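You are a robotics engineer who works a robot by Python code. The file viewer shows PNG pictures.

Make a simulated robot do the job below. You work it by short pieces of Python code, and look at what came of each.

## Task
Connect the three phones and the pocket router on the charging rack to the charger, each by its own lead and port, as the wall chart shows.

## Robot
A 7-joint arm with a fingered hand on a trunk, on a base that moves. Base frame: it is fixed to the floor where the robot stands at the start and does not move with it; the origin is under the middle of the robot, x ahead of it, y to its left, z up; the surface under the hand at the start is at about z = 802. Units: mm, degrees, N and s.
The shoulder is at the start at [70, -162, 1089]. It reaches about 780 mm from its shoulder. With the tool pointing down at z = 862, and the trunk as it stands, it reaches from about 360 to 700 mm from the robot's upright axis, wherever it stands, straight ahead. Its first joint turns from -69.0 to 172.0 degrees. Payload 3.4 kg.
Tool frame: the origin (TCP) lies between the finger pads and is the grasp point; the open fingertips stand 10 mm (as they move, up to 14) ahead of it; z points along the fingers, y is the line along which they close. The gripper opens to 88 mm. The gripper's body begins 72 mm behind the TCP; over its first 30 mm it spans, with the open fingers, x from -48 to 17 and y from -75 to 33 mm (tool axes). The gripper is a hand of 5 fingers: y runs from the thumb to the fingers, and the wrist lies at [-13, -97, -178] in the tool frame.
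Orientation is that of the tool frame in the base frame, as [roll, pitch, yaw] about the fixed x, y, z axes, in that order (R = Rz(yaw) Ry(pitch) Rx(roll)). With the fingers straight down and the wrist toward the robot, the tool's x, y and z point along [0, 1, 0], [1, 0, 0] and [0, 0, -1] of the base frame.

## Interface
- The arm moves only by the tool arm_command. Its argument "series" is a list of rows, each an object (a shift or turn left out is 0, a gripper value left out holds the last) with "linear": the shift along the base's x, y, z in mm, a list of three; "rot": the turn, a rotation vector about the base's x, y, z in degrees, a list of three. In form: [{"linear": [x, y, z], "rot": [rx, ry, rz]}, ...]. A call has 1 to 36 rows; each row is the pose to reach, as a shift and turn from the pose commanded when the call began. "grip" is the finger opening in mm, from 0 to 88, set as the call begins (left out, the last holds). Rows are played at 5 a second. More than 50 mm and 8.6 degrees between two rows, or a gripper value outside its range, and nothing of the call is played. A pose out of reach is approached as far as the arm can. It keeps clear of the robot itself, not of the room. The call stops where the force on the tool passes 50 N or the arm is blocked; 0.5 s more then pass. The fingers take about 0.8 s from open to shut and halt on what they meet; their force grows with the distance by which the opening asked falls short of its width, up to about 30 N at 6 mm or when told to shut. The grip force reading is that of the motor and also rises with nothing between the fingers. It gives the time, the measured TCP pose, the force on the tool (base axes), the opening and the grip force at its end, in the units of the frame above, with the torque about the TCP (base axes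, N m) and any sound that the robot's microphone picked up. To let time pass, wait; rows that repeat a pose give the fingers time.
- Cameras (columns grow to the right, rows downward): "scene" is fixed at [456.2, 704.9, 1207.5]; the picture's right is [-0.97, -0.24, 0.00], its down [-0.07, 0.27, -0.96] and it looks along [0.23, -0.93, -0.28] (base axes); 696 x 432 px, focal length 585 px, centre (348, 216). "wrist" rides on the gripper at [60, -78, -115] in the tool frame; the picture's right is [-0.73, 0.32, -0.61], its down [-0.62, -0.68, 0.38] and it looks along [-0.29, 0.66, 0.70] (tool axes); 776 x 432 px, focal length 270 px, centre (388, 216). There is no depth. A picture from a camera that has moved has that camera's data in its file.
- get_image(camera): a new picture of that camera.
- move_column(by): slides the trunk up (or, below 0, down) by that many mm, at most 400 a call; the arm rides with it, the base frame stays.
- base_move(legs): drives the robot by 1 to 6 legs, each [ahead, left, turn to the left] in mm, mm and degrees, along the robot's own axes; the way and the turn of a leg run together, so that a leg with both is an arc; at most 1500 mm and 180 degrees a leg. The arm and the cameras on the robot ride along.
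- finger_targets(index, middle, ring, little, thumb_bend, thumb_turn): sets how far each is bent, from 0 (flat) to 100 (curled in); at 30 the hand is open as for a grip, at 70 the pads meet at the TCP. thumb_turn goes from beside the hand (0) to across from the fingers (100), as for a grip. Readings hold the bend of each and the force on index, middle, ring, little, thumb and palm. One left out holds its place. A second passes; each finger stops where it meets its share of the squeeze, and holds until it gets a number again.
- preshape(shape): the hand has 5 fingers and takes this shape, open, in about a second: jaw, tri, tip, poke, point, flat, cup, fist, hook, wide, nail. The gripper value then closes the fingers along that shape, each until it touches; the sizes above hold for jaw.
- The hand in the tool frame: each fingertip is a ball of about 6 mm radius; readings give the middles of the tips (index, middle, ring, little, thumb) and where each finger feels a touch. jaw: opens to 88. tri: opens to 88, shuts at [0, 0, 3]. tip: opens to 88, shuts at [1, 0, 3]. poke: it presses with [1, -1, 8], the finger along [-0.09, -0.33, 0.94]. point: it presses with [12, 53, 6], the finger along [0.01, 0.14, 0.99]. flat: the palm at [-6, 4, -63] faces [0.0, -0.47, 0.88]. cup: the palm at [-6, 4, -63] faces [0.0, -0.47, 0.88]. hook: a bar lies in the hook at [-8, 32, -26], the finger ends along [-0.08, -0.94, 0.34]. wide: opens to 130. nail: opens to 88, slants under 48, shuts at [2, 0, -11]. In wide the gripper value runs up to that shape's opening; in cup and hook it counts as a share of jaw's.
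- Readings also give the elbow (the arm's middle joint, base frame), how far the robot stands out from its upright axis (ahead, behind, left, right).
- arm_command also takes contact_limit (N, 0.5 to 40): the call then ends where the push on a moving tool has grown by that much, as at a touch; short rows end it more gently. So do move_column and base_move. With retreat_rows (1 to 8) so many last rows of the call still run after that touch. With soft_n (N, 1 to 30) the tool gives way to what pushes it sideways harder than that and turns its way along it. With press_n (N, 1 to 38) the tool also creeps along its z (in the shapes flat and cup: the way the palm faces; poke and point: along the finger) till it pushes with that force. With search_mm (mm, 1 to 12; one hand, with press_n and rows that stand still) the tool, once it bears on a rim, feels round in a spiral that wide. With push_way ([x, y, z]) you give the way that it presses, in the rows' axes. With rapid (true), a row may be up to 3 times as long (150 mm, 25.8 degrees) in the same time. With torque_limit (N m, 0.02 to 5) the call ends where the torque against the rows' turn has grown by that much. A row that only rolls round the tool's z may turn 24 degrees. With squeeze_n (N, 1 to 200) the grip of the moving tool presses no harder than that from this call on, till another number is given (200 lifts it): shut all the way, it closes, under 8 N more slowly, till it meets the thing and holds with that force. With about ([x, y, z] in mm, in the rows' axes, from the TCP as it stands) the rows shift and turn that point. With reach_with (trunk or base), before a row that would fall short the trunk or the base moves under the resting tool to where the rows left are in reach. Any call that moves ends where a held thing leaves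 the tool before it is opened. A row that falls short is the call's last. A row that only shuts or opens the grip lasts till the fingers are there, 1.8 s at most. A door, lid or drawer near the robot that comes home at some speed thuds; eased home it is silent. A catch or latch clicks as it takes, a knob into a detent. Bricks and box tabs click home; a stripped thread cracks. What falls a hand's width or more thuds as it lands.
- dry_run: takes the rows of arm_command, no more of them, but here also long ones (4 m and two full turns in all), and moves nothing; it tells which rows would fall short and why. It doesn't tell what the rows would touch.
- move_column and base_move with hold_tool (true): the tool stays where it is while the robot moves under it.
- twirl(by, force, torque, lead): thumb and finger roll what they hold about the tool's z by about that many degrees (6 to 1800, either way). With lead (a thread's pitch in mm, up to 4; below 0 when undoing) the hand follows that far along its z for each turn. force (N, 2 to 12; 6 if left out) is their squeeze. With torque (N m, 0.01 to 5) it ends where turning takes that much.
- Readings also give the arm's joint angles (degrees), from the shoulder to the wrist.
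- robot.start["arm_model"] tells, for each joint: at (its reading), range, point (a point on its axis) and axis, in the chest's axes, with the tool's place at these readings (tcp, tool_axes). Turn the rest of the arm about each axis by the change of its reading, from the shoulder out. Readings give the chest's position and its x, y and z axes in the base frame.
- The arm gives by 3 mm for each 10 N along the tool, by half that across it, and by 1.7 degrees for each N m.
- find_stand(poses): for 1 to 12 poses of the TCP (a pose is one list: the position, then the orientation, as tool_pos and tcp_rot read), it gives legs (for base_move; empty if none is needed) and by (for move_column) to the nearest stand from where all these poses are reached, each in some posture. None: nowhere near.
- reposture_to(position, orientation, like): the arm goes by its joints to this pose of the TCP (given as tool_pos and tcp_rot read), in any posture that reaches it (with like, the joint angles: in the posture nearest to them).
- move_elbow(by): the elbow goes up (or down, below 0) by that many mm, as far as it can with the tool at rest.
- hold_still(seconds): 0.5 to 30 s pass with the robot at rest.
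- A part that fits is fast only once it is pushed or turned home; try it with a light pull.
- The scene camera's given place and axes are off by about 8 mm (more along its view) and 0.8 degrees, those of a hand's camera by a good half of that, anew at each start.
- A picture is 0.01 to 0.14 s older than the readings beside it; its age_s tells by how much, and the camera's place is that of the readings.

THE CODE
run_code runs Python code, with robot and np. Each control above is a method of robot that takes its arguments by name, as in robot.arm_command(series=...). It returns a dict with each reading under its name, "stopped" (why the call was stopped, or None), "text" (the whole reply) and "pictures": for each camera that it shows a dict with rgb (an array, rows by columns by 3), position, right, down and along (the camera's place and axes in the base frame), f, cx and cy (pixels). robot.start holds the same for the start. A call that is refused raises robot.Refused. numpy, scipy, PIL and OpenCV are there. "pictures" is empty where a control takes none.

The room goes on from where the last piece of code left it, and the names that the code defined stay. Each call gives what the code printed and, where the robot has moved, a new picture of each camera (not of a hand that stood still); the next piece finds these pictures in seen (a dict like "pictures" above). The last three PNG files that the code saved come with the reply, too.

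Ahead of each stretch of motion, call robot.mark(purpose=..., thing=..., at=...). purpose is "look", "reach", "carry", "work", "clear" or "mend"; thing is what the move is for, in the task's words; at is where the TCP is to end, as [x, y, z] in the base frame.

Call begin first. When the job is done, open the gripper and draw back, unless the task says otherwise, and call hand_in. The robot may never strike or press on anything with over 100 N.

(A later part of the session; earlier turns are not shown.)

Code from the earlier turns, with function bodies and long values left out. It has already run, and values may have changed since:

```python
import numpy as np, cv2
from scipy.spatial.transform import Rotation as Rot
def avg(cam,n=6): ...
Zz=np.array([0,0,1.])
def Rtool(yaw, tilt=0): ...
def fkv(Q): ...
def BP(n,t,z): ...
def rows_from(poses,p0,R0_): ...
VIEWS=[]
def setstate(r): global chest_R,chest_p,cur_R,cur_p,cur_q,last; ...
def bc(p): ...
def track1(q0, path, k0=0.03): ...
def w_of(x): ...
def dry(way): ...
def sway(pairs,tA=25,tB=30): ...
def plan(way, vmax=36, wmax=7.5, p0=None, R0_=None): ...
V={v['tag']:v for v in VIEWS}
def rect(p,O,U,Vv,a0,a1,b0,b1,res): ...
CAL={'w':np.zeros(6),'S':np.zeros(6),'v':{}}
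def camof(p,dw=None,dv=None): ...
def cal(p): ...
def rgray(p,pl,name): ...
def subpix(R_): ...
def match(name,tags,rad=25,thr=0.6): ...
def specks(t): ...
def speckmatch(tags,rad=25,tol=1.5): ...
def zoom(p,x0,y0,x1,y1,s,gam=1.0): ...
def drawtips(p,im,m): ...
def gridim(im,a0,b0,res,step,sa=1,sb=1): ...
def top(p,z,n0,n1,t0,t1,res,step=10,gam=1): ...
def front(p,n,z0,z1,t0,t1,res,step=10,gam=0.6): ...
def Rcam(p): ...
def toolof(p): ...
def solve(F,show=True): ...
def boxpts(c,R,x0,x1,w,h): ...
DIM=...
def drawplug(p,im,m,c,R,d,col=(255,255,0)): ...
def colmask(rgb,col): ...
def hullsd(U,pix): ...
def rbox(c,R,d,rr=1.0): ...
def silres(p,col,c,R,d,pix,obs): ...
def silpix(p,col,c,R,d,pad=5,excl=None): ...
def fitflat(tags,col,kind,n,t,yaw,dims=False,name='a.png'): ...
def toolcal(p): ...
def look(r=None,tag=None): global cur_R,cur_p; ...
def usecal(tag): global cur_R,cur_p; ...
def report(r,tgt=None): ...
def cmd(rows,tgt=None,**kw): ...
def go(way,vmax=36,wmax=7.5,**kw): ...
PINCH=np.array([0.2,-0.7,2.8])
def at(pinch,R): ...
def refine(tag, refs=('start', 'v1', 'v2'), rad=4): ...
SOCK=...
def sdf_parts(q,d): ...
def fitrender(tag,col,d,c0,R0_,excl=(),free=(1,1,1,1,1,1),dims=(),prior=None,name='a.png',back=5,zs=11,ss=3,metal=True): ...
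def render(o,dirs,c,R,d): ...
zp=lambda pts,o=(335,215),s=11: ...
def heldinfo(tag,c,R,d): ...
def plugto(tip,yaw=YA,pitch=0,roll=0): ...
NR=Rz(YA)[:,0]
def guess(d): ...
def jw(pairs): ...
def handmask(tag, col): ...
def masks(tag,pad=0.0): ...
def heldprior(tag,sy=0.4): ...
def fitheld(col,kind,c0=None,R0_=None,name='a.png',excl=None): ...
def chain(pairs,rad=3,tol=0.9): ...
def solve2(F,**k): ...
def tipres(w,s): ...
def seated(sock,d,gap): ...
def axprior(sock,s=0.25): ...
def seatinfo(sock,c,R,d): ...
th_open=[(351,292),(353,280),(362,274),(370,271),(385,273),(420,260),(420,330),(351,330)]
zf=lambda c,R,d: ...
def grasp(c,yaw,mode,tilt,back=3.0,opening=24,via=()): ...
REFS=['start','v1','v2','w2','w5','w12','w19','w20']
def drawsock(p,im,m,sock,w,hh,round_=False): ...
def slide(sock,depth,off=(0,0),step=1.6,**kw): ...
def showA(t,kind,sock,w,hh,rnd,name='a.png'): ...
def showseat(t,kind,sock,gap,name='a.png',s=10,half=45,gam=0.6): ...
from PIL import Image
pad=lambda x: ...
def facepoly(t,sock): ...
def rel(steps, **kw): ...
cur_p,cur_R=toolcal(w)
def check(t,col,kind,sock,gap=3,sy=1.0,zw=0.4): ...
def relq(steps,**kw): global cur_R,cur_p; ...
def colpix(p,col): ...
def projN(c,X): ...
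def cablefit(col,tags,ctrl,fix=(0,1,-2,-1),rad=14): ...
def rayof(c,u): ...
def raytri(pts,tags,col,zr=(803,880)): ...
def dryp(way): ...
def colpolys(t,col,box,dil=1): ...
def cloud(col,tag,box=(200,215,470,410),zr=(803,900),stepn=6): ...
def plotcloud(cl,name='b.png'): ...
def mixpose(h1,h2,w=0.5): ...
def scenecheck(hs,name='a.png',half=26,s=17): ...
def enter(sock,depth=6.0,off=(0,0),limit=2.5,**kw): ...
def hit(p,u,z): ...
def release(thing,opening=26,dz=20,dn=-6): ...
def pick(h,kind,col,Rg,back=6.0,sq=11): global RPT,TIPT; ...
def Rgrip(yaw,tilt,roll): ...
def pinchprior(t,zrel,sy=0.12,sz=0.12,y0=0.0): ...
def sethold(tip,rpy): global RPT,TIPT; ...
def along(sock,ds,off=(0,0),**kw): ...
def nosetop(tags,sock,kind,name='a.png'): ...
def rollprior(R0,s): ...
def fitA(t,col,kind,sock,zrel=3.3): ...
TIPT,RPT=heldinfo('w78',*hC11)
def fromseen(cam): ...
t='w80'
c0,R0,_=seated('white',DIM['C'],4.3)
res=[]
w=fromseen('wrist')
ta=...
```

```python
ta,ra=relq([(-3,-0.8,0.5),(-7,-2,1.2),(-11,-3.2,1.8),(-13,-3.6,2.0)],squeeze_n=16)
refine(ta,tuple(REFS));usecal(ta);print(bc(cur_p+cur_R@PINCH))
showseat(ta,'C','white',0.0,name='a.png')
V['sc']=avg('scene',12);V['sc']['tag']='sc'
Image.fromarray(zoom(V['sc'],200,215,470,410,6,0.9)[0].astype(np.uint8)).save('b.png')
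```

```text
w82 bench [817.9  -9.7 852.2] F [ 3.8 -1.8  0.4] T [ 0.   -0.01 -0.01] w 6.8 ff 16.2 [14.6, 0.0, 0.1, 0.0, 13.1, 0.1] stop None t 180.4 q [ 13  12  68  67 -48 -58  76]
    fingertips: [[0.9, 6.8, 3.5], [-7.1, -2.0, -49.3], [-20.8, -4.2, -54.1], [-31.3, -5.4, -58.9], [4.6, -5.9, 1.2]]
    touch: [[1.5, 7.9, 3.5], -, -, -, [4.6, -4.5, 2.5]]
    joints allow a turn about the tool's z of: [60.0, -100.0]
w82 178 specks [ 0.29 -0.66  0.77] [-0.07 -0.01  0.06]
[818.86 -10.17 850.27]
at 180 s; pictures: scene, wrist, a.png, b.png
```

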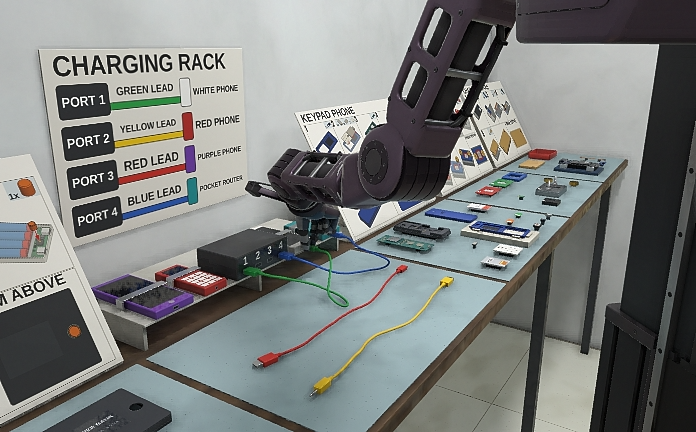

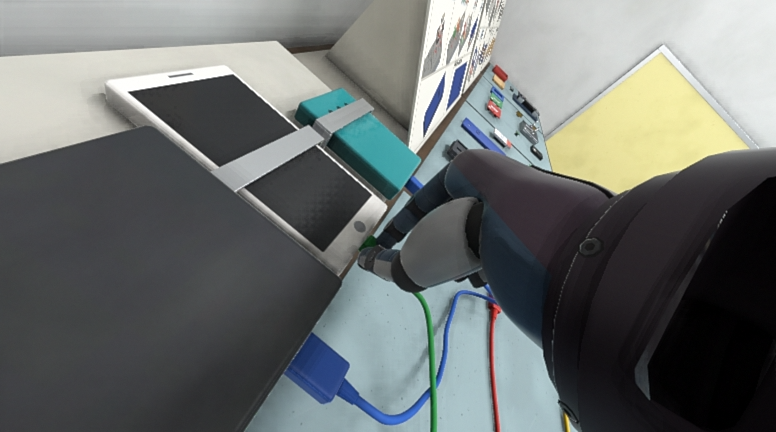

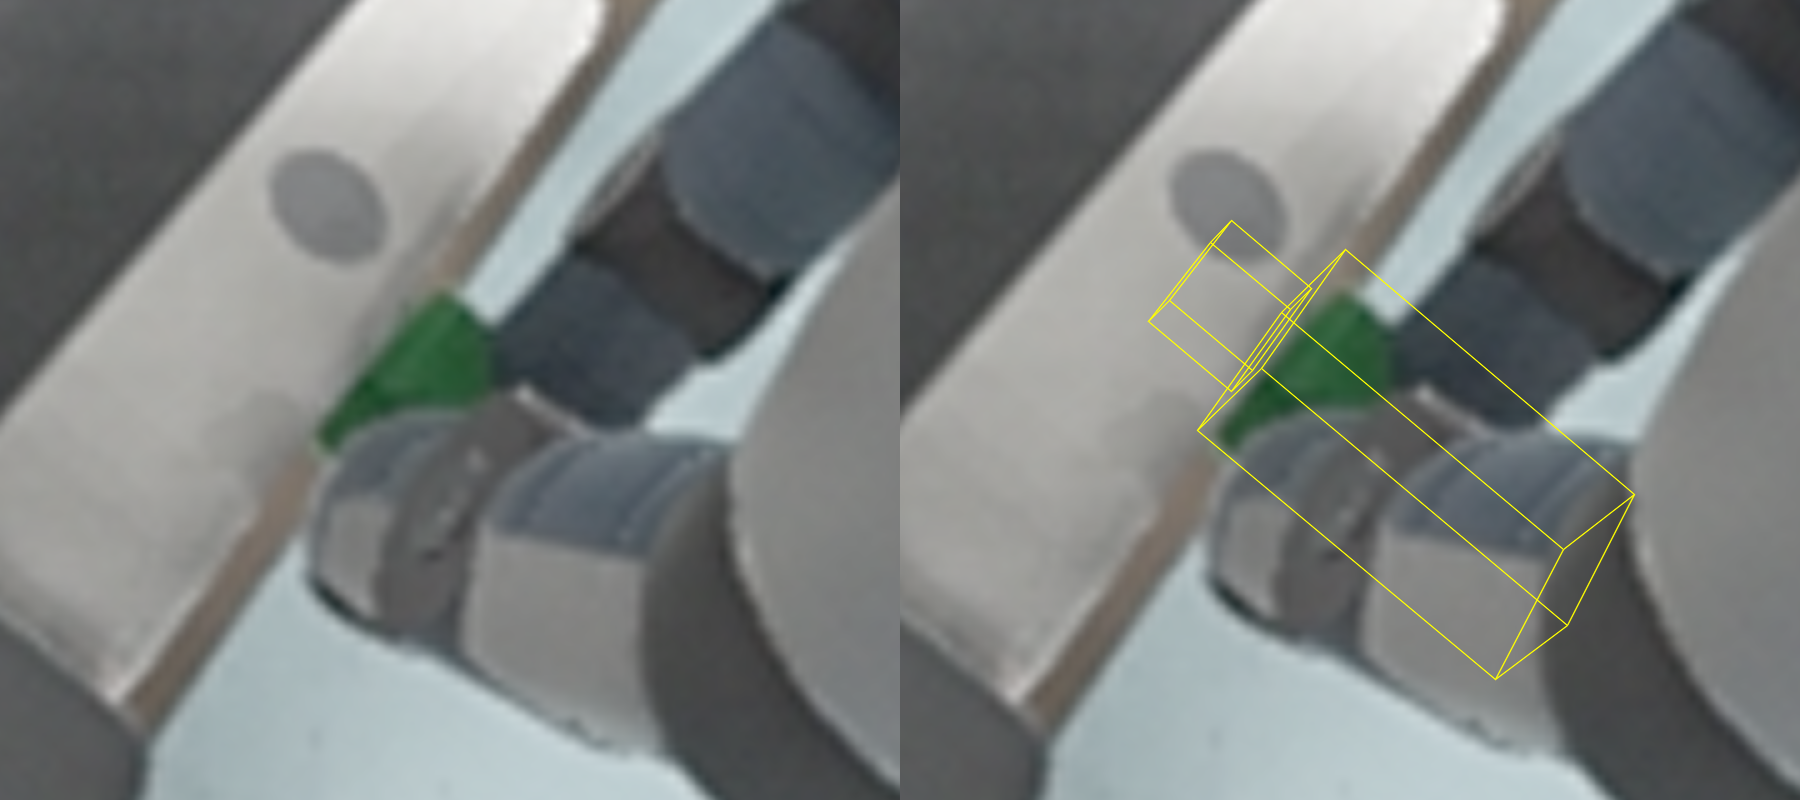

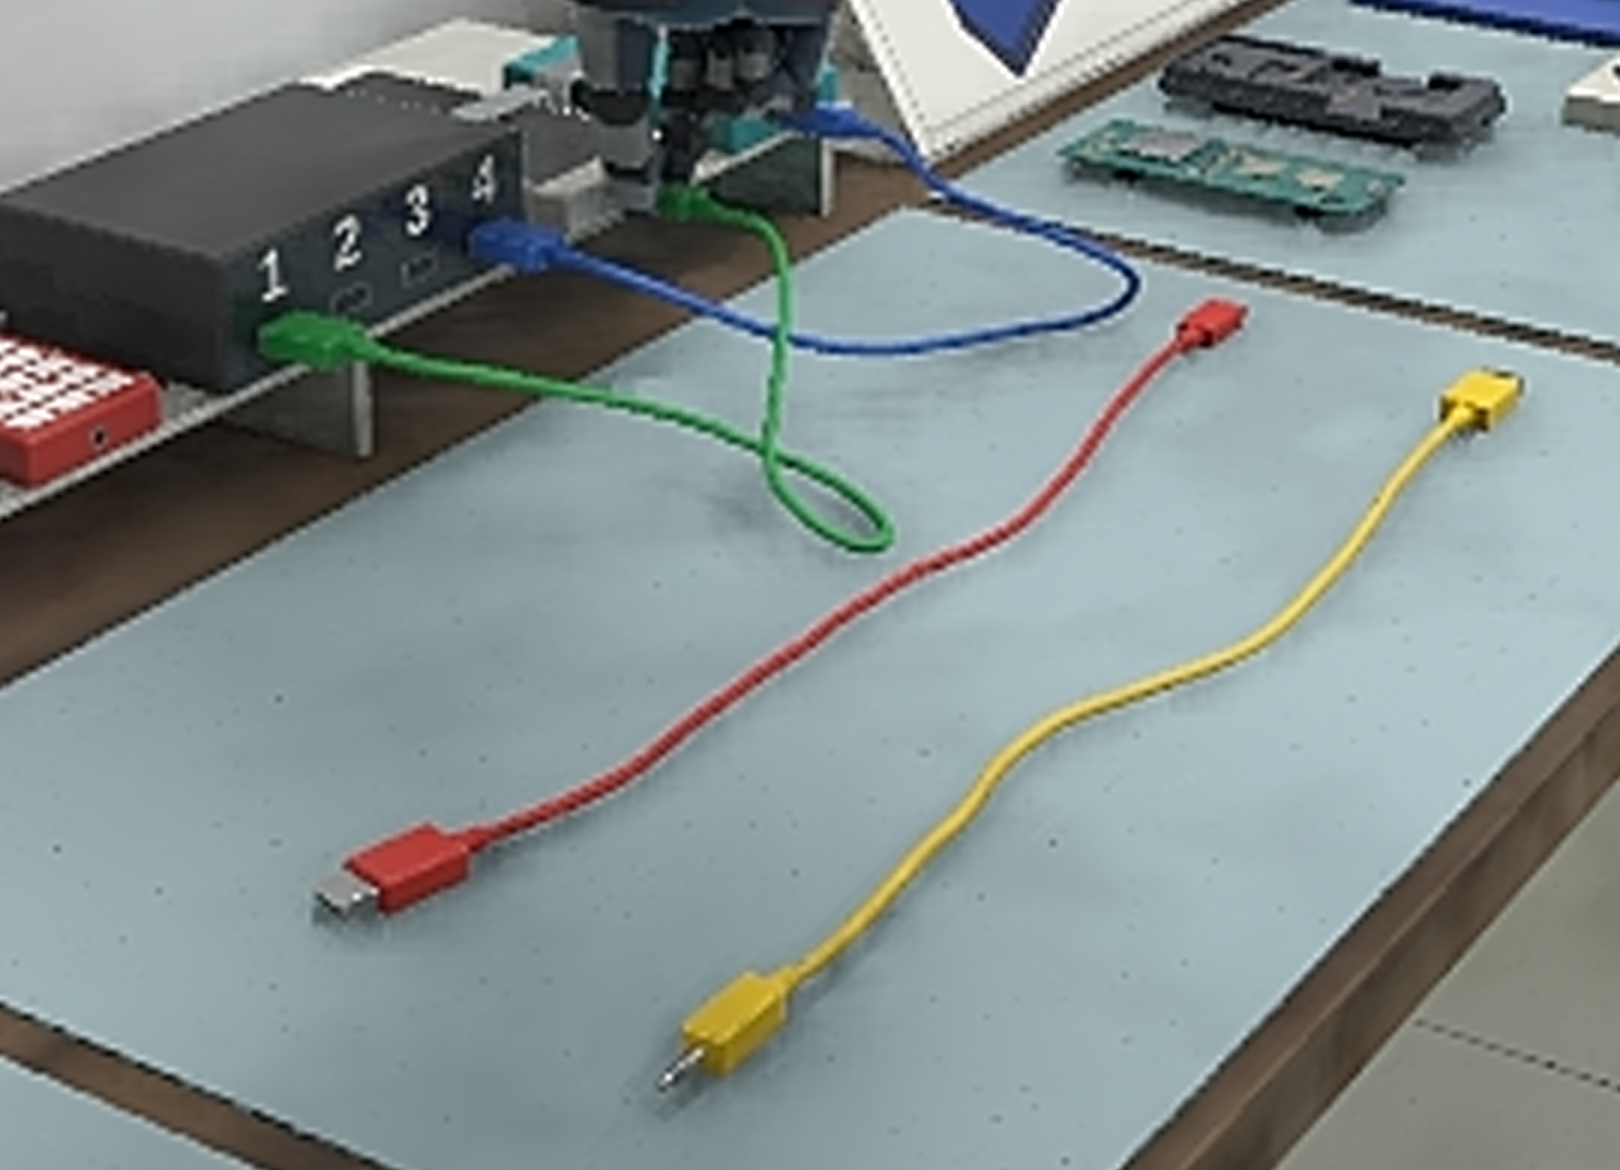

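```python
t1=release('green lead, USB-C plug',opening=24,dz=18,dn=-8)
showseat(t1,'C','white',0.0,name='a.png')
V['sc']=avg('scene',16);V['sc']['tag']='sc'
scenecheck([seated('white',DIM['C'],0.0)],name='b.png')
```

```text
w83 err [-4.9 -1.3 -1. ] [ 0.2  0.  -0. ] bench [805.5 -11.8 870. ] F [-0.1  0.3  1. ] T [ 0.05 -0.02 -0.01] w 26.6 ff 0.1 [0.1, 0.0, 0.1, 0.0, 0.0, 0.0] stop None t 183.1 q [ 12  10  69  75 -46 -61  71]
    fingertips: [[0.3, 18.3, 2.1], [-8.0, -3.3, -40.3], [-21.2, -6.0, -47.0], [-31.2, -6.3, -51.8], [0.1, -17.6, 2.6]]
    joints allow a turn about the tool's z of: [70.0, -100.0]
w83 237 specks [2.1  0.55 1.03] [-0.09 -0.06  0.05]
at 183 s; pictures: scene, wrist, a.png, b.png
```

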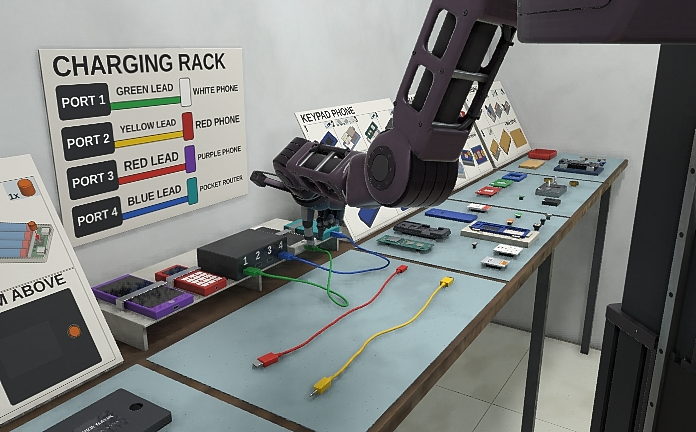

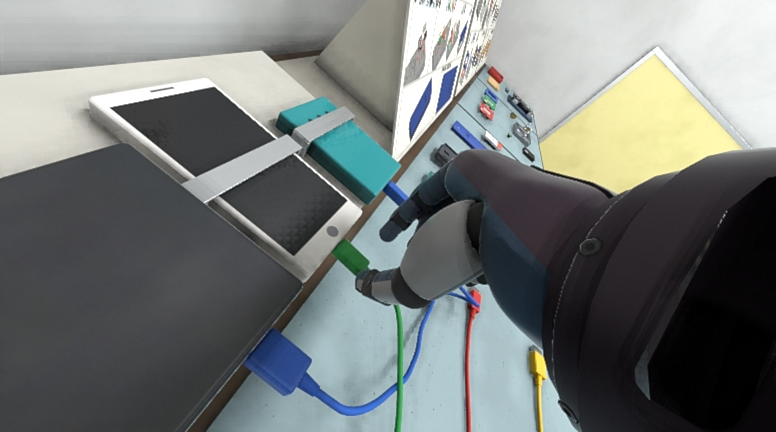

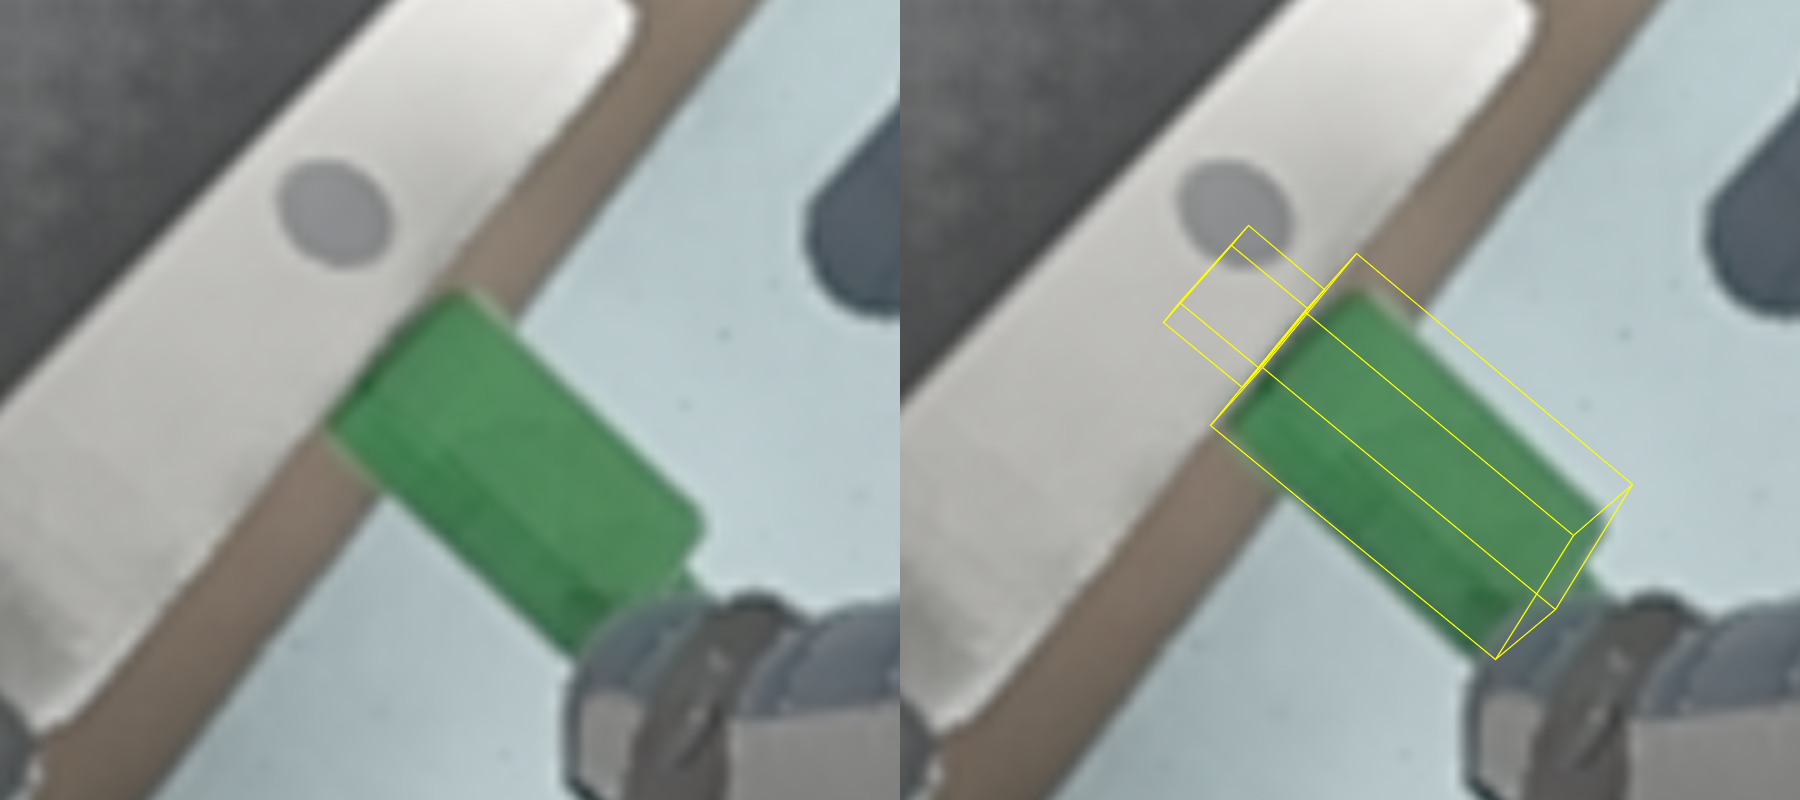

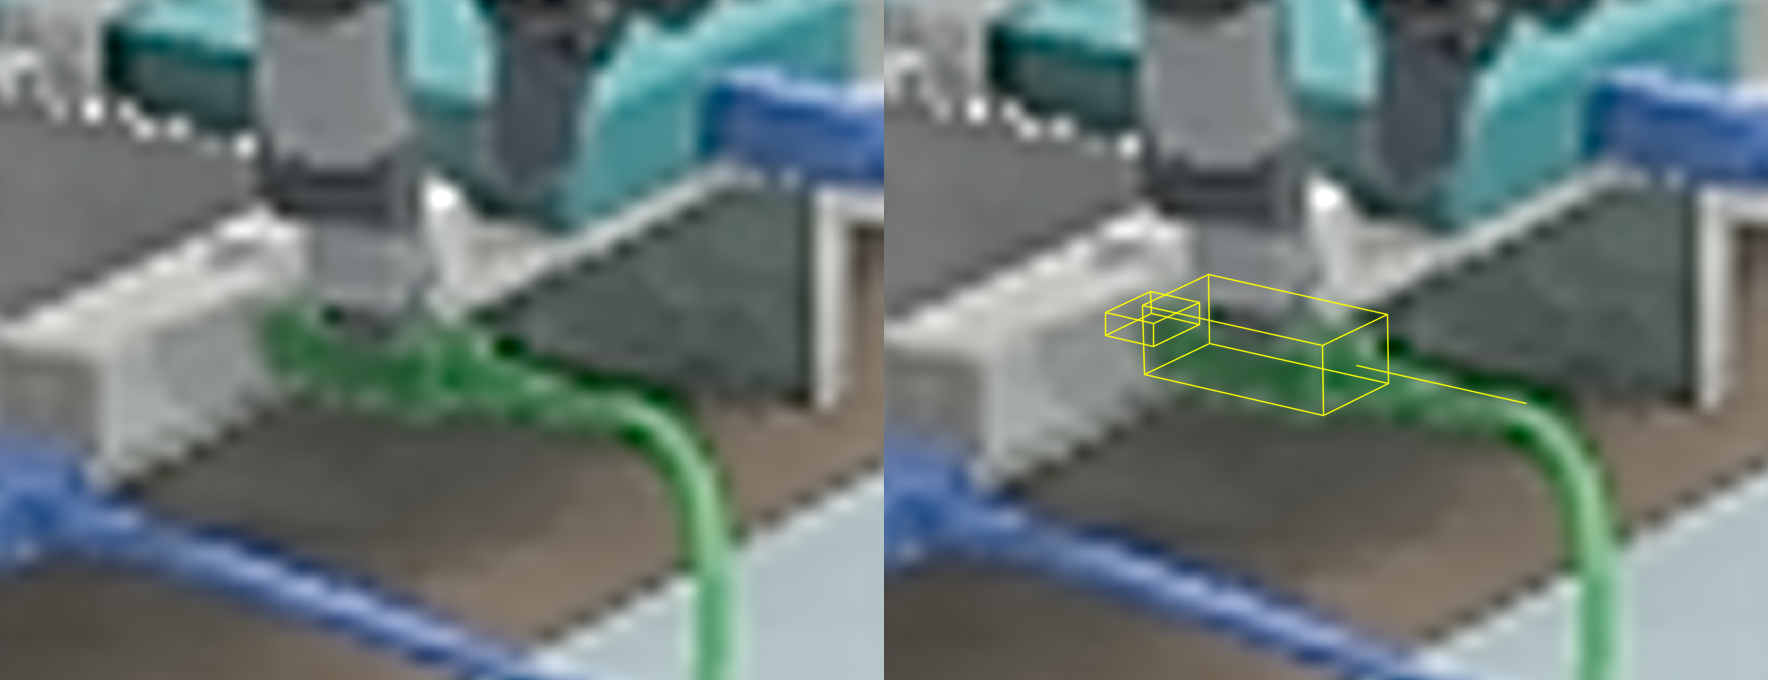

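```python
x=hit(V['w72'],(295,297),807);print(x)
hRA=fitflat(['w72','w64','sc'],'red','A',x[0],x[1],64,name='a.png')
hRA2=fitrender('w72','red',DIM['A'],*hRA[:2],free=(1,1,1,0,0,1),dims=('L','W','H'),prior=zf,name='f.png',zs=5);print(bc(hRA2[0]),hRA2[2])
```

```text
[678.74 281.12 807.  ]
red A [679.63 281.1   58.35]
w72 fit [-0.07 -0.02 -0.02 -0.01 24.23 16.02  8.  ] sd [0.02 0.04 0.09 0.06 0.04 0.04 0.09] cost 1739 3916
[679.63 281.04 806.86] {'L': np.float64(24.233952430419848), 'W': np.float64(16.018306190957098), 'H': np.float64(8.002436415438558), 'l': 7.8, 'w': 12, 'h': 4.5, 'rr': 1.8, 'r0': 3.2, 'r1': 2.0, 'sl': 10.0, 'rc': 1.75}
at 183 s; pictures: a.png, f.png
```

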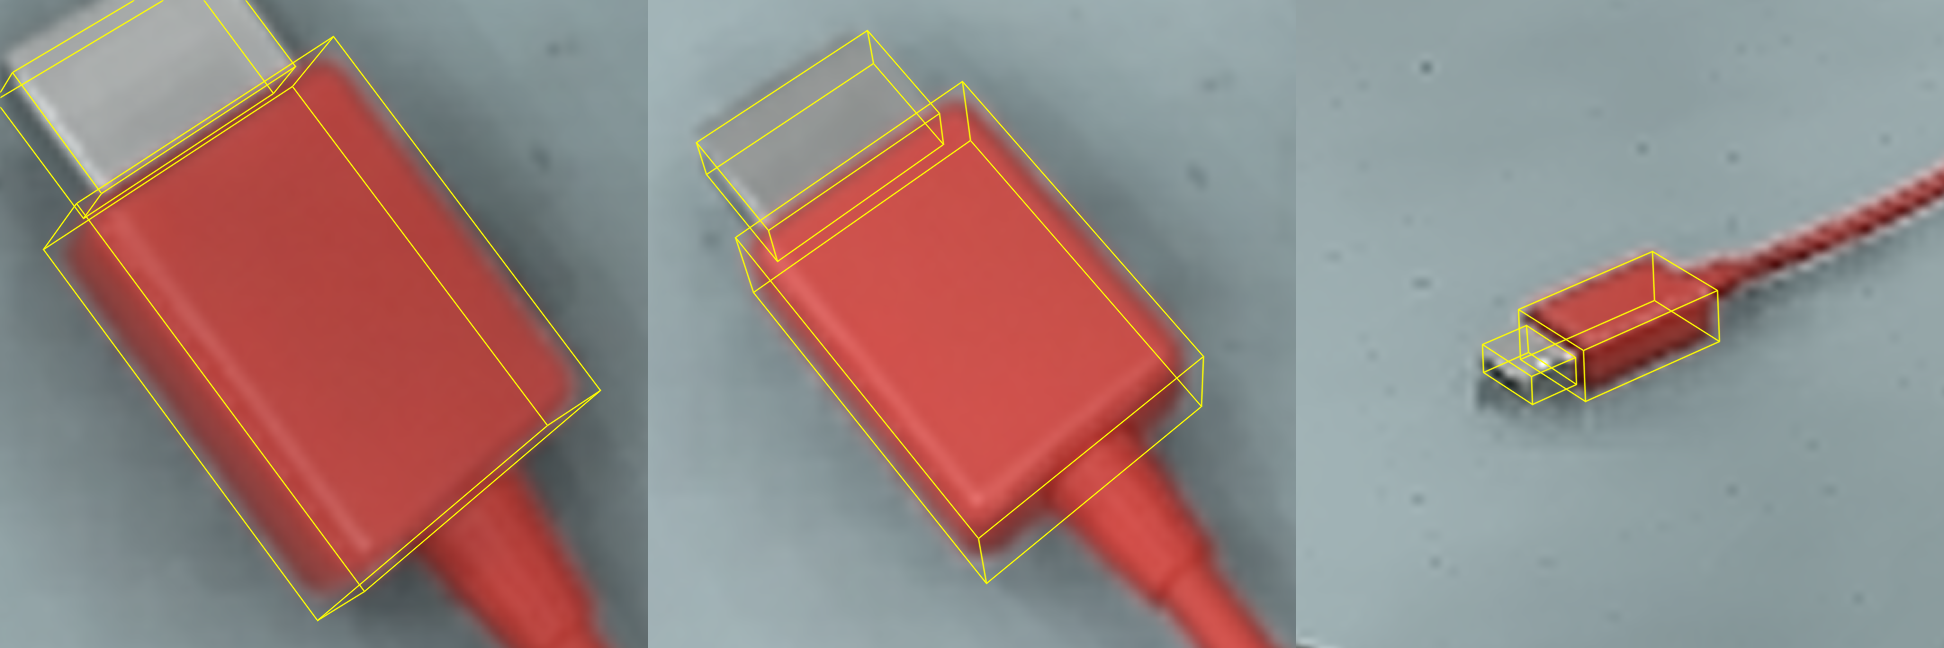

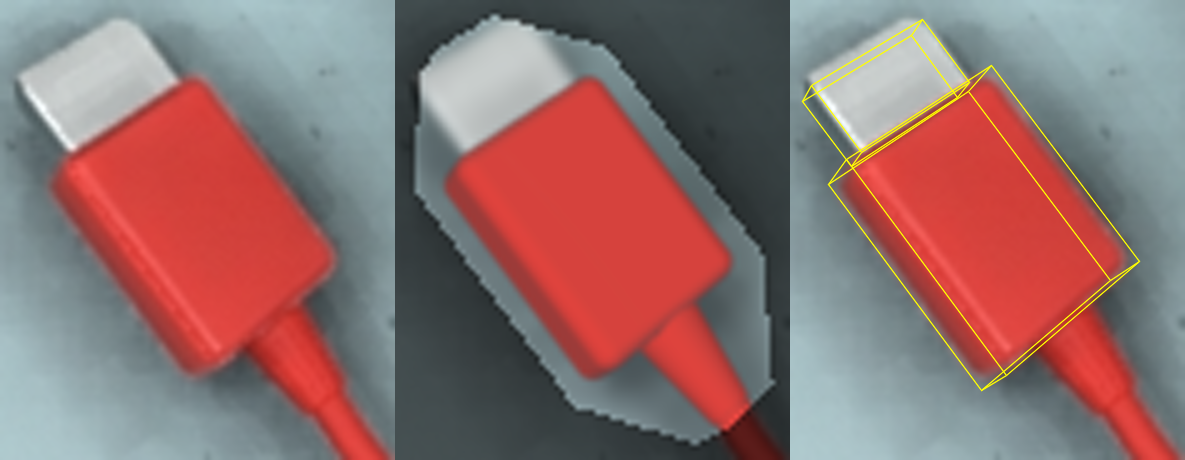

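```python
DIM['A'].update(L=24.15,W=16.0,H=8.0,l=8.5)
hRA=(hRA2[0],hRA2[1],DIM['A'])
c,Rp,_=hRA;ax=Rp[:,0];yaw=np.degrees(np.arctan2(ax[1],ax[0]))
Rg=Rgrip(yaw,15,-1.0);g=np.r_[c[:2],CAL['mat'][0]+7.3]-6.3*ax
robot.mark(purpose='reach',thing='red lead, USB-A plug',at=[float(x) for x in at(g,Rg)[0]])
way=[at(BP(785,30,892),Rtool(-2,9)),at(BP(725,170,892),Rtool(35,13)),at(BP(683,262,858),Rtool(55,15)),at(g+20*Zz,Rg),at(g+6*Zz,Rg)]
rows=plan(way,vmax=32,wmax=7.5);d=robot.dry_run(series=rows)['text'];print(len(rows),d[:120])
def touchdown(g,Rg,limit=1.8):
    t=VIEWS[-1]['tag'];refine(t,tuple(REFS));usecal(t);print('pinch',bc(cur_p+cur_R@PINCH),bc(g))
    r=go([at(g-1.5*Zz,Rg)],vmax=3,contact_limit=limit)
    t=VIEWS[-1]['tag'];refine(t,tuple(REFS));usecal(t);print('pinch',bc(cur_p+cur_R@PINCH),bc(g));return t
if d.startswith('every'):
    r=cmd(rows,way[-1],grip=25)
    t=touchdown(g,Rg)
    hRA=fitrender(t,'red',DIM['A'],c,Rp,excl=[th_open],free=(1,1,1,0,0,1),prior=zf,name='f.png',zs=7);print(bc(hRA[0]));_=heldinfo(t,*hRA)
```

```text
14 every row is in reach
fingertips at the last pose, as now bent (base frame): [[747.0, 43.0, 815.0], [717.0, 39.0, 855.0]
w84 err [-0.2 -1.3  0.5] [-0.1  0.2 -0.2] bench [678.3 272.5 819.2] F [-1.2 -0.6 -0.2] T [-0.    0.01  0.  ] w 27.2 ff 0.1 [0.0, 0.0, 0.0, 0.0, 0.2, 0.1] stop None t 186.9 q [-26  12   6 101 -19 -46  77]
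    fingertips: [[0.3, 18.3, 2.1], [-8.0, -3.3, -40.3], [-21.2, -6.0, -47.0], [-31.2, -6.3, -51.8], [0.2, -19.3, 1.5]]
    joints allow a turn about the tool's z of: [60.0, -330.0]
w84 124 specks [ 0.42  1.6  -0.9 ] [ 0.   -0.03  0.11]
pinch [678.47 275.33 815.62] [678.12 274.92 810.04]
w85 err [ 1.5 -0.5  1.4] [-0.1  0.2 -0.1] bench [680.  273.4 812.6] F [ 0.1 -0.7  0.9] T [ 0.02 -0.    0.01] w 27.2 ff 0.1 [0.0, 0.0, 0.1, 0.0, 0.8, 0.1] stop stopped in row 4: the force on the tool changed by as much as was asked; the commanded pose now lies on the row's line, as far along as the tool got t 188.4 q [-26  12   6 100 -20 -45  77]
    fingertips: [[0.3, 18.3, 2.1], [-8.0, -3.3, -40.3], [-21.2, -6.0, -47.0], [-31.2, -6.3, -51.8], [0.2, -19.3, 1.5]]
    touch: [-, -, -, -, [-5.3, -21.2, 9.6]]
    joints allow a turn about the tool's z of: [60.0, -330.0]
    stopped in row 4: the force on the tool changed by as much as was asked; the commanded pose now lies on the row's line, as far along as the tool got
w85 117 specks [-0.9   0.27  0.55] [-0.06  0.03  0.01]
pinch [678.69 274.53 810.52] [678.12 274.92 810.04]
w85 fit [-0.02 -0.14 -0.03  0.47] sd [0.03 0.07 0.09 0.13] cost 1650 2162
[679.76 280.98 806.83]
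finger balls in plug axes [ -6.8 -19.4   4.7] [-6.7 18.2  4.7]
roll,pitch(+nose down),yaw vs rack [ 0.   0.  76.8] tip [684.6 301.  806.8]
at 188 s; pictures: scene, wrist, f.png
```

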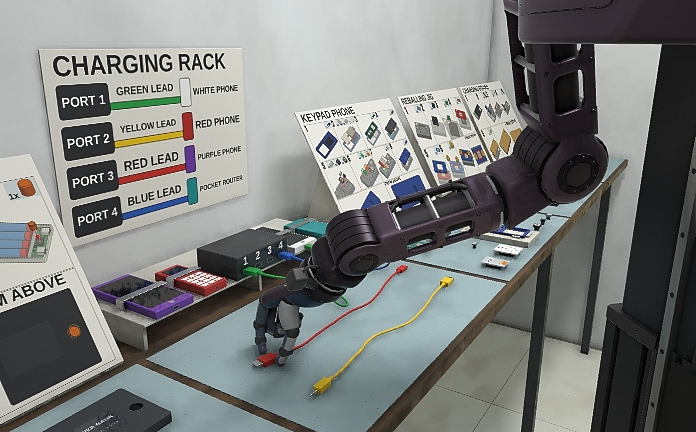

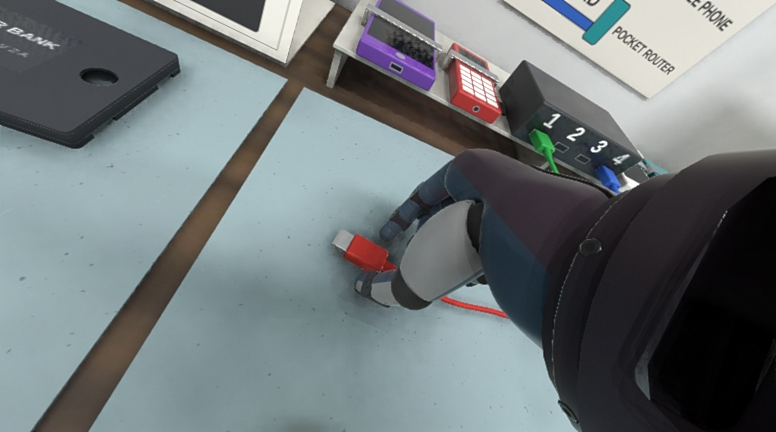

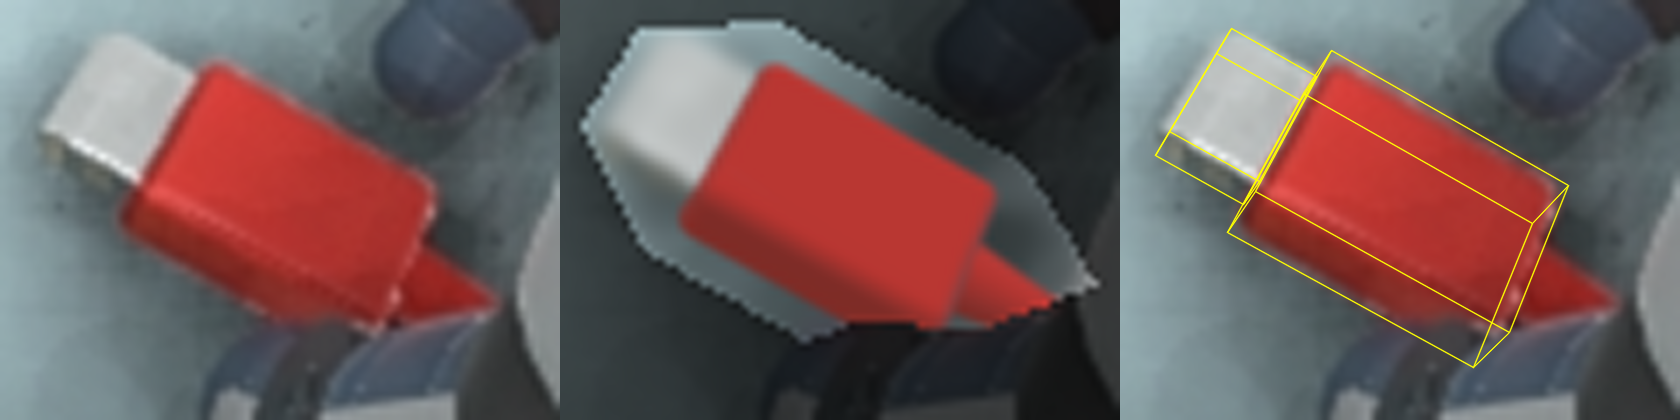

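```python
def closeon(h,kind,col,back=6.3,sq=8,dz=-0.4):
    global TIPT,RPT
    c,Rp,_=h;pin=cur_p+cur_R@PINCH;e=(c-back*Rp[:,0]-pin)*[1,1,0];e=np.clip(e,-1.5,1.5)*0.8+dz*Zz
    r=cmd([{'linear':[float(x) for x in e]}]*2,None,grip=0,squeeze_n=sq)
    t=VIEWS[-1]['tag'];refine(t,tuple(REFS));usecal(t);print('pinch',bc(cur_p+cur_R@PINCH))
    h2=fitrender(t,col,DIM[kind],c,Rp,excl=masks(t),free=(1,1,1,1,0,1),prior=zf,name='f.png',zs=7)
    print(bc(h2[0]));TIPT,RPT=heldinfo(t,*h2);return h2
hRA3=closeon(hRA,'A','red')
```

```text
w86 bench [679.9 273.4 812.4] F [-0.8  0.4  0.5] T [-0.02  0.03  0.03] w 13.2 ff 8.0 [7.2, 0.0, 0.0, 0.0, 7.8, 0.0] stop None t 190.1 q [-26  12   5 100 -20 -46  79]
    fingertips: [[0.8, 11.9, 3.1], [-6.4, -3.2, -45.9], [-21.4, -6.0, -51.4], [-30.3, -6.0, -57.0], [0.5, -13.1, 1.5]]
    touch: [[0.8, 7.2, 3.0], -, -, -, [0.1, -8.7, 3.4]]
    joints allow a turn about the tool's z of: [60.0, -330.0]
w86 131 specks [-0.87  0.24  0.46] [-0.06  0.02  0.01]
pinch [678.66 274.57 810.21]
w86 fit [ 0.25 -0.84 -0.11 -2.07  2.31] sd [0.03 0.07 0.09 0.62 0.21] cost 1362 1611
[680.64 281.03 806.72]
finger balls in plug axes [ -6.7 -12.    3.1] [-6.1 12.9  5.1]
roll,pitch(+nose down),yaw vs rack [-2.1  0.  79.1] tip [684.6 301.2 806.7]
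at 190 s; pictures: scene, wrist, f.png
```

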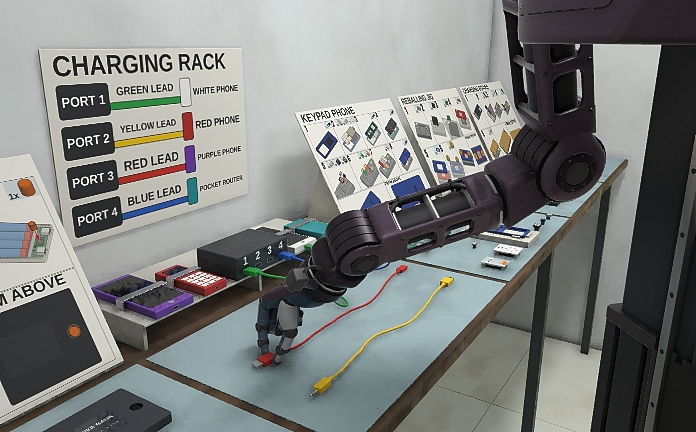

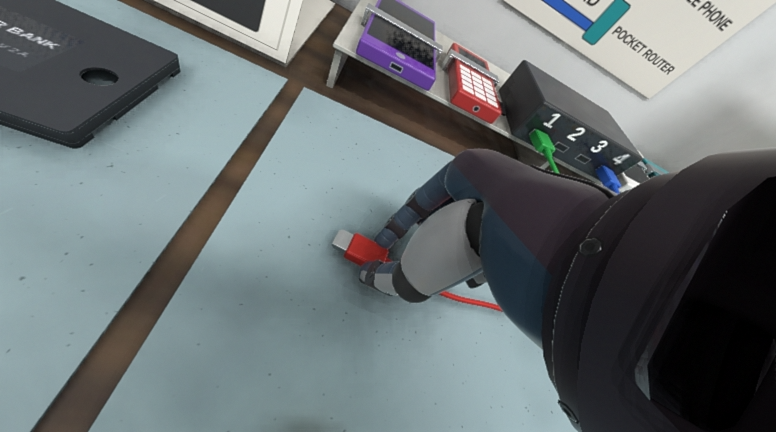

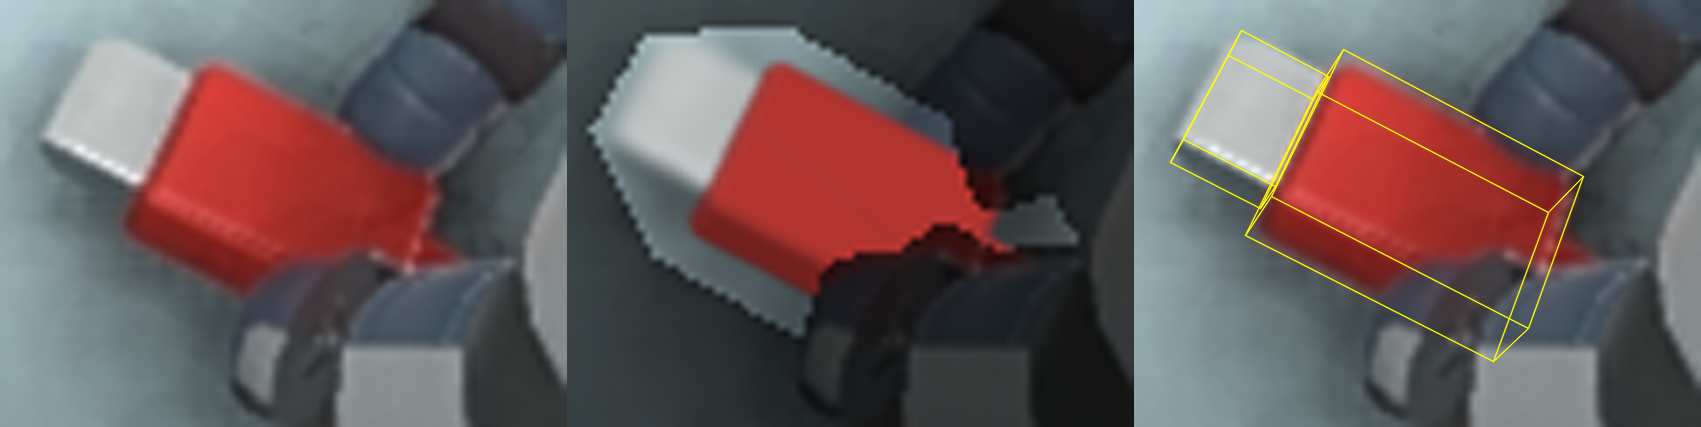

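```python
V['sc']=avg('scene',6);V['sc']['tag']='sc'
im=np.clip(255*(V['sc']['rgb']/255)**0.8,0,255).astype(np.uint8)
Image.fromarray(cv2.resize(im,None,fx=2.5,fy=2.5,interpolation=cv2.INTER_CUBIC)).save('a.png')
im=np.clip(V['w86']['rgb'],0,255).astype(np.uint8)
Image.fromarray(cv2.resize(im,None,fx=2,fy=2,interpolation=cv2.INTER_CUBIC)).save('b.png')
print(bc(cur_p+cur_R@PINCH))
s=BP(*SOCK['p3'])
pe,Re=plugto(s-5*NR)
print('end pinch',bc(pe+Re@PINCH),Rot.from_matrix(Re).as_euler('xyz',degrees=True))
```

```text
[678.66 274.57 810.21]
end pinch [799.4   89.57 859.16] [-178.86  -14.74  -21.14]
at 190 s; pictures: a.png, b.png
```

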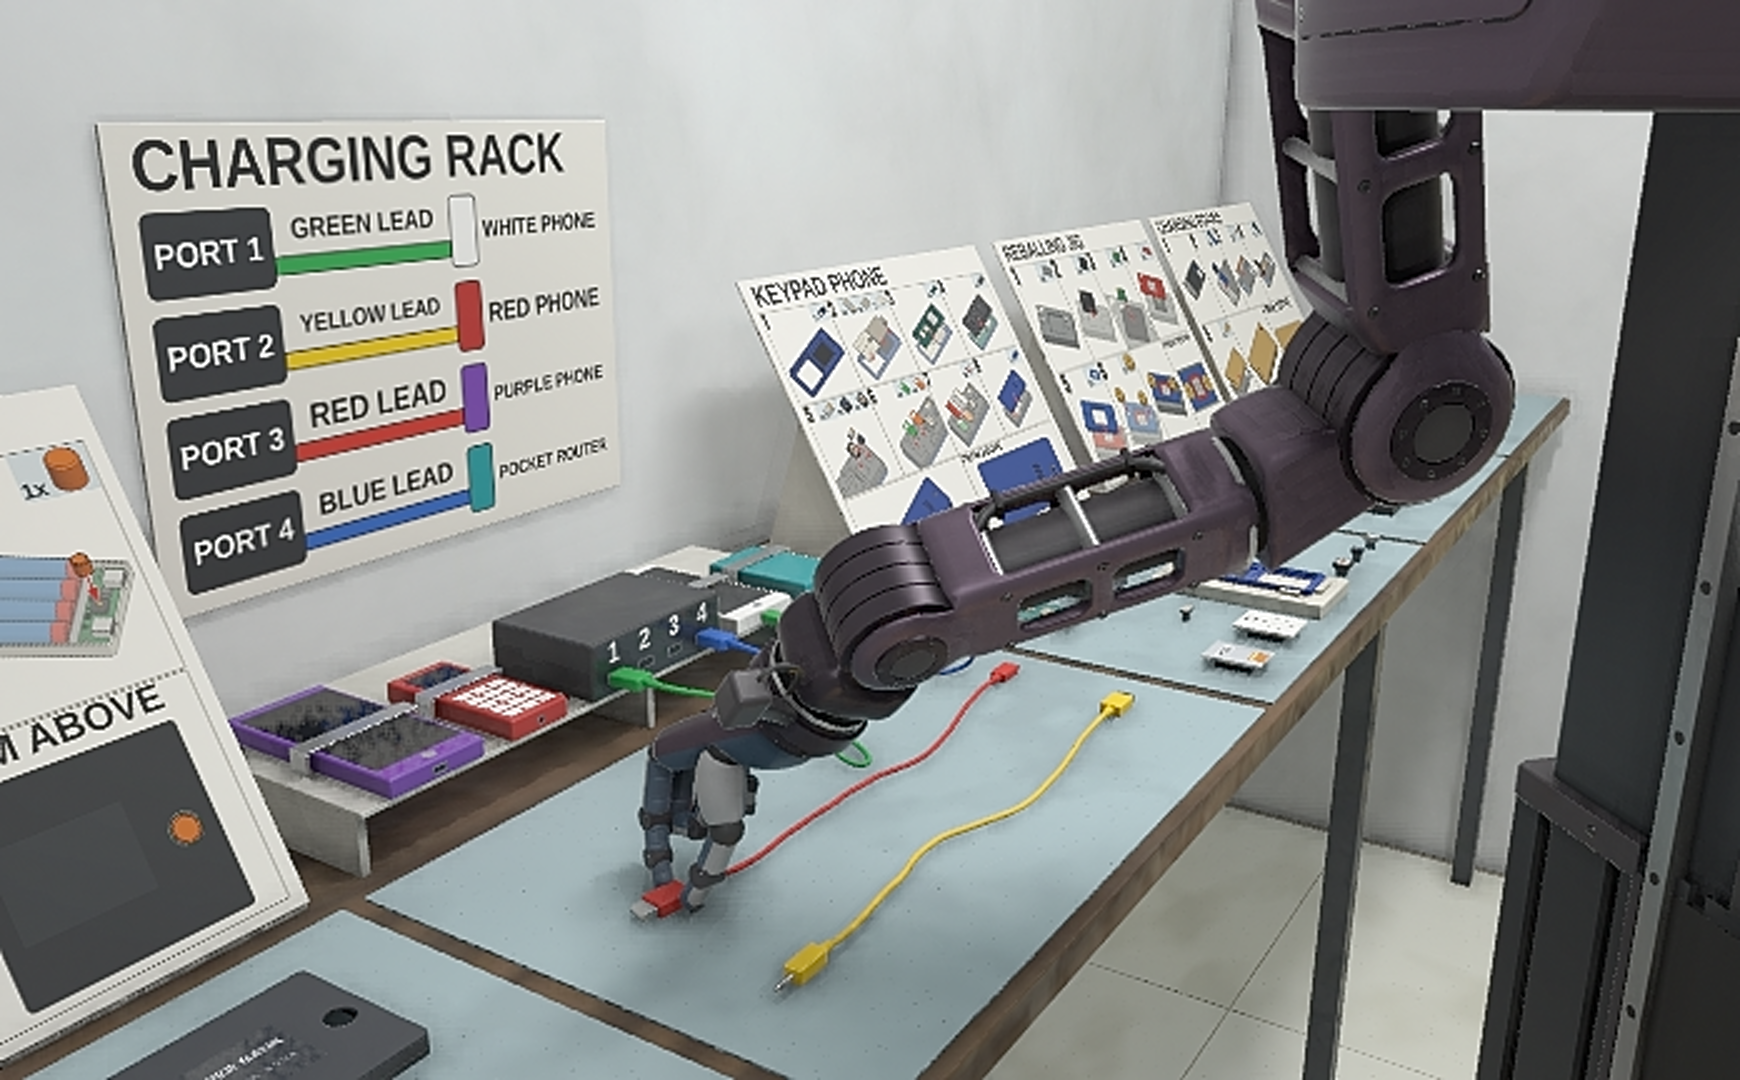

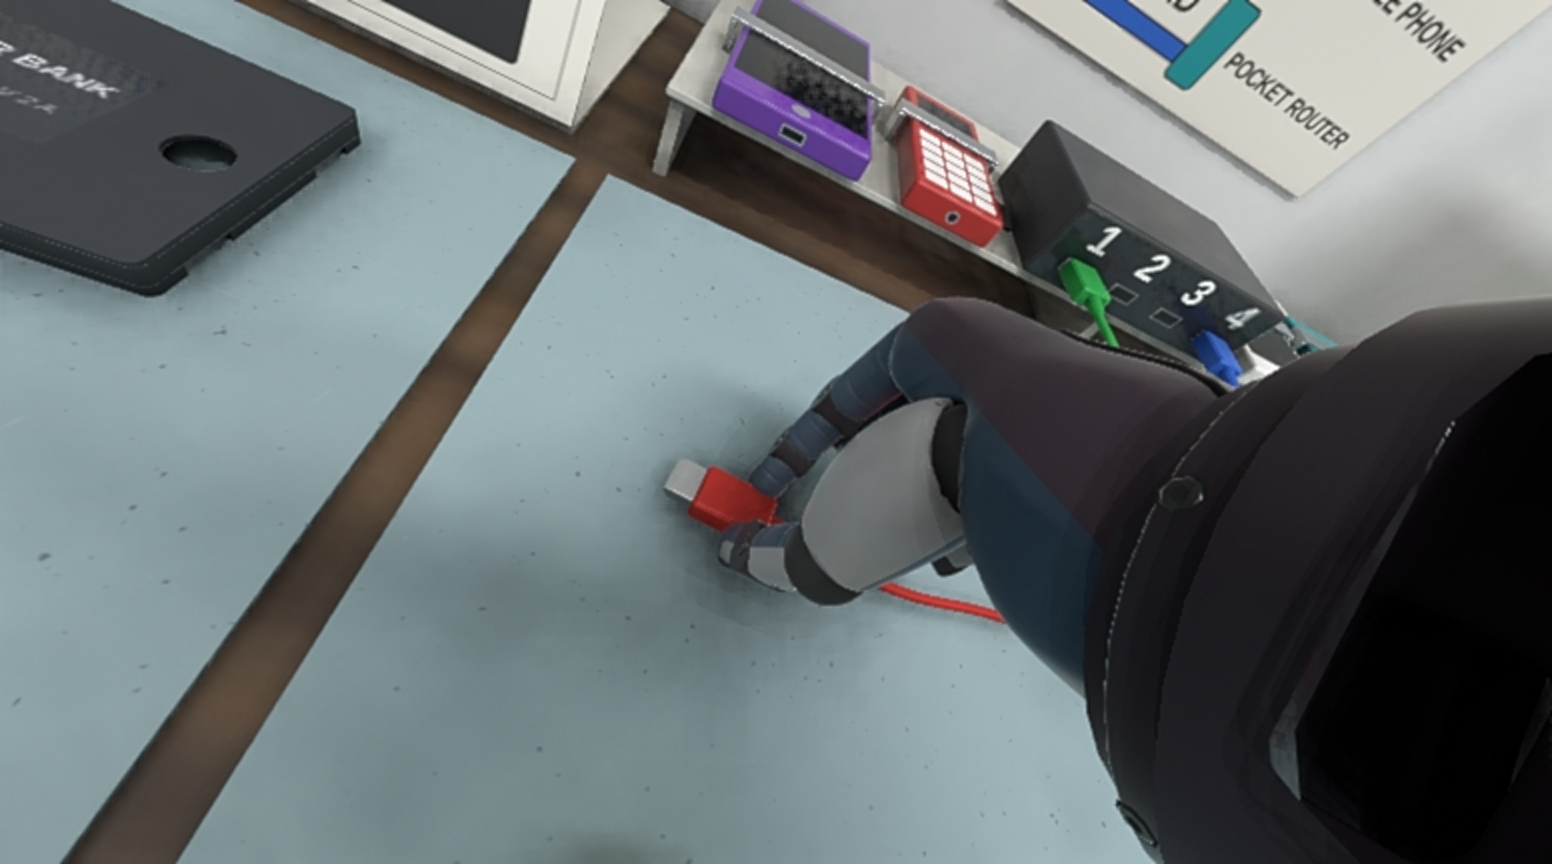

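```python
from scipy.spatial.transform import Slerp
usecal('w86')
c,Rp,dA=hRA3
e=Rot.from_matrix(Rp).as_euler('xyz',degrees=True);print(e)
Rp2=Rot.from_euler('xyz',[e[0]*0.3,0,e[2]],degrees=True).as_matrix()
TIPT,RPT=heldinfo('w86',c,Rp2,dA)
s=BP(*SOCK['p3'])
pe,Re=plugto(s-5*NR)
sl=Slerp([0,1],Rot.from_matrix([cur_R,Re]))
pin=cur_p+cur_R@PINCH
wayRA=[at(pin+22*Zz,cur_R),at(BP(690,255,868),sl(0.18).as_matrix()),at(BP(722,180,900),sl(0.6).as_matrix()),at(BP(765,108,885),sl(0.95).as_matrix()),plugto(s-15*NR+2.5*Zz),plugto(s-5*NR)]
rows=plan(wayRA,vmax=30,wmax=7)
print(len(rows))
r=robot.dry_run(series=rows);print(r['text'][:1200])
for rw in rows:
    R=Rot.from_rotvec(np.radians(rw['rot'])).as_matrix()@cur_R;p=cur_p+rw['linear'];print(bc(p+R@PINCH).round(),bc(p+R@TIPT).round())
pe2=plugto(s+22*NR)
r=robot.dry_run(series=rows_from([plugto(s-5*NR),pe2],cur_p,cur_R));print(r['text'][:600])
```

```text
[-2.07  0.04 61.12]
finger balls in plug axes [ -6.7 -12.    3.4] [-6.1 13.1  4.8]
roll,pitch(+nose down),yaw vs rack [-0.6  0.  79.1] tip [684.6 301.2 806.7]
15
every row is in reach
fingertips at the last pose, as now bent (base frame): [[785.0, -170.0, 858.0], [771.0, -150.0, 903.0], [758.0, -142.0, 905.0], [748.0, -138.0, 908.0], [792.0, -147.0, 859.0]]
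[679. 275. 822.] [685. 301. 819.]
[681. 271. 847.] [688. 297. 844.]
[686. 262. 861.] [697. 287. 858.]
[692. 251. 872.] [705. 275. 868.]
[698. 237. 881.] [714. 259. 878.]
[704. 221. 890.] [723. 241. 886.]
[711. 205. 896.] [732. 222. 893.]
[719. 187. 900.] [742. 202. 896.]
[727. 170. 900.] [751. 182. 896.]
[735. 154. 898.] [761. 163. 894.]
[745. 137. 895.] [771. 143. 891.]
[757. 118. 889.] [785. 120. 885.]
[774.  98. 876.] [802.  98. 872.]
[791.  89. 861.] [818.  89. 858.]
[799.  90. 859.] [827.  89. 856.]
every row is in reach
fingertips at the last pose, as now bent (base frame): [[810.0, -179.0, 858.0], [796.0, -158.0, 903.0], [784.0, -150.0, 905.0], [774.0, -146.0, 908.0], [818.0, -156.0, 859.0]]
at 190 s; pictures: scene, wrist
```

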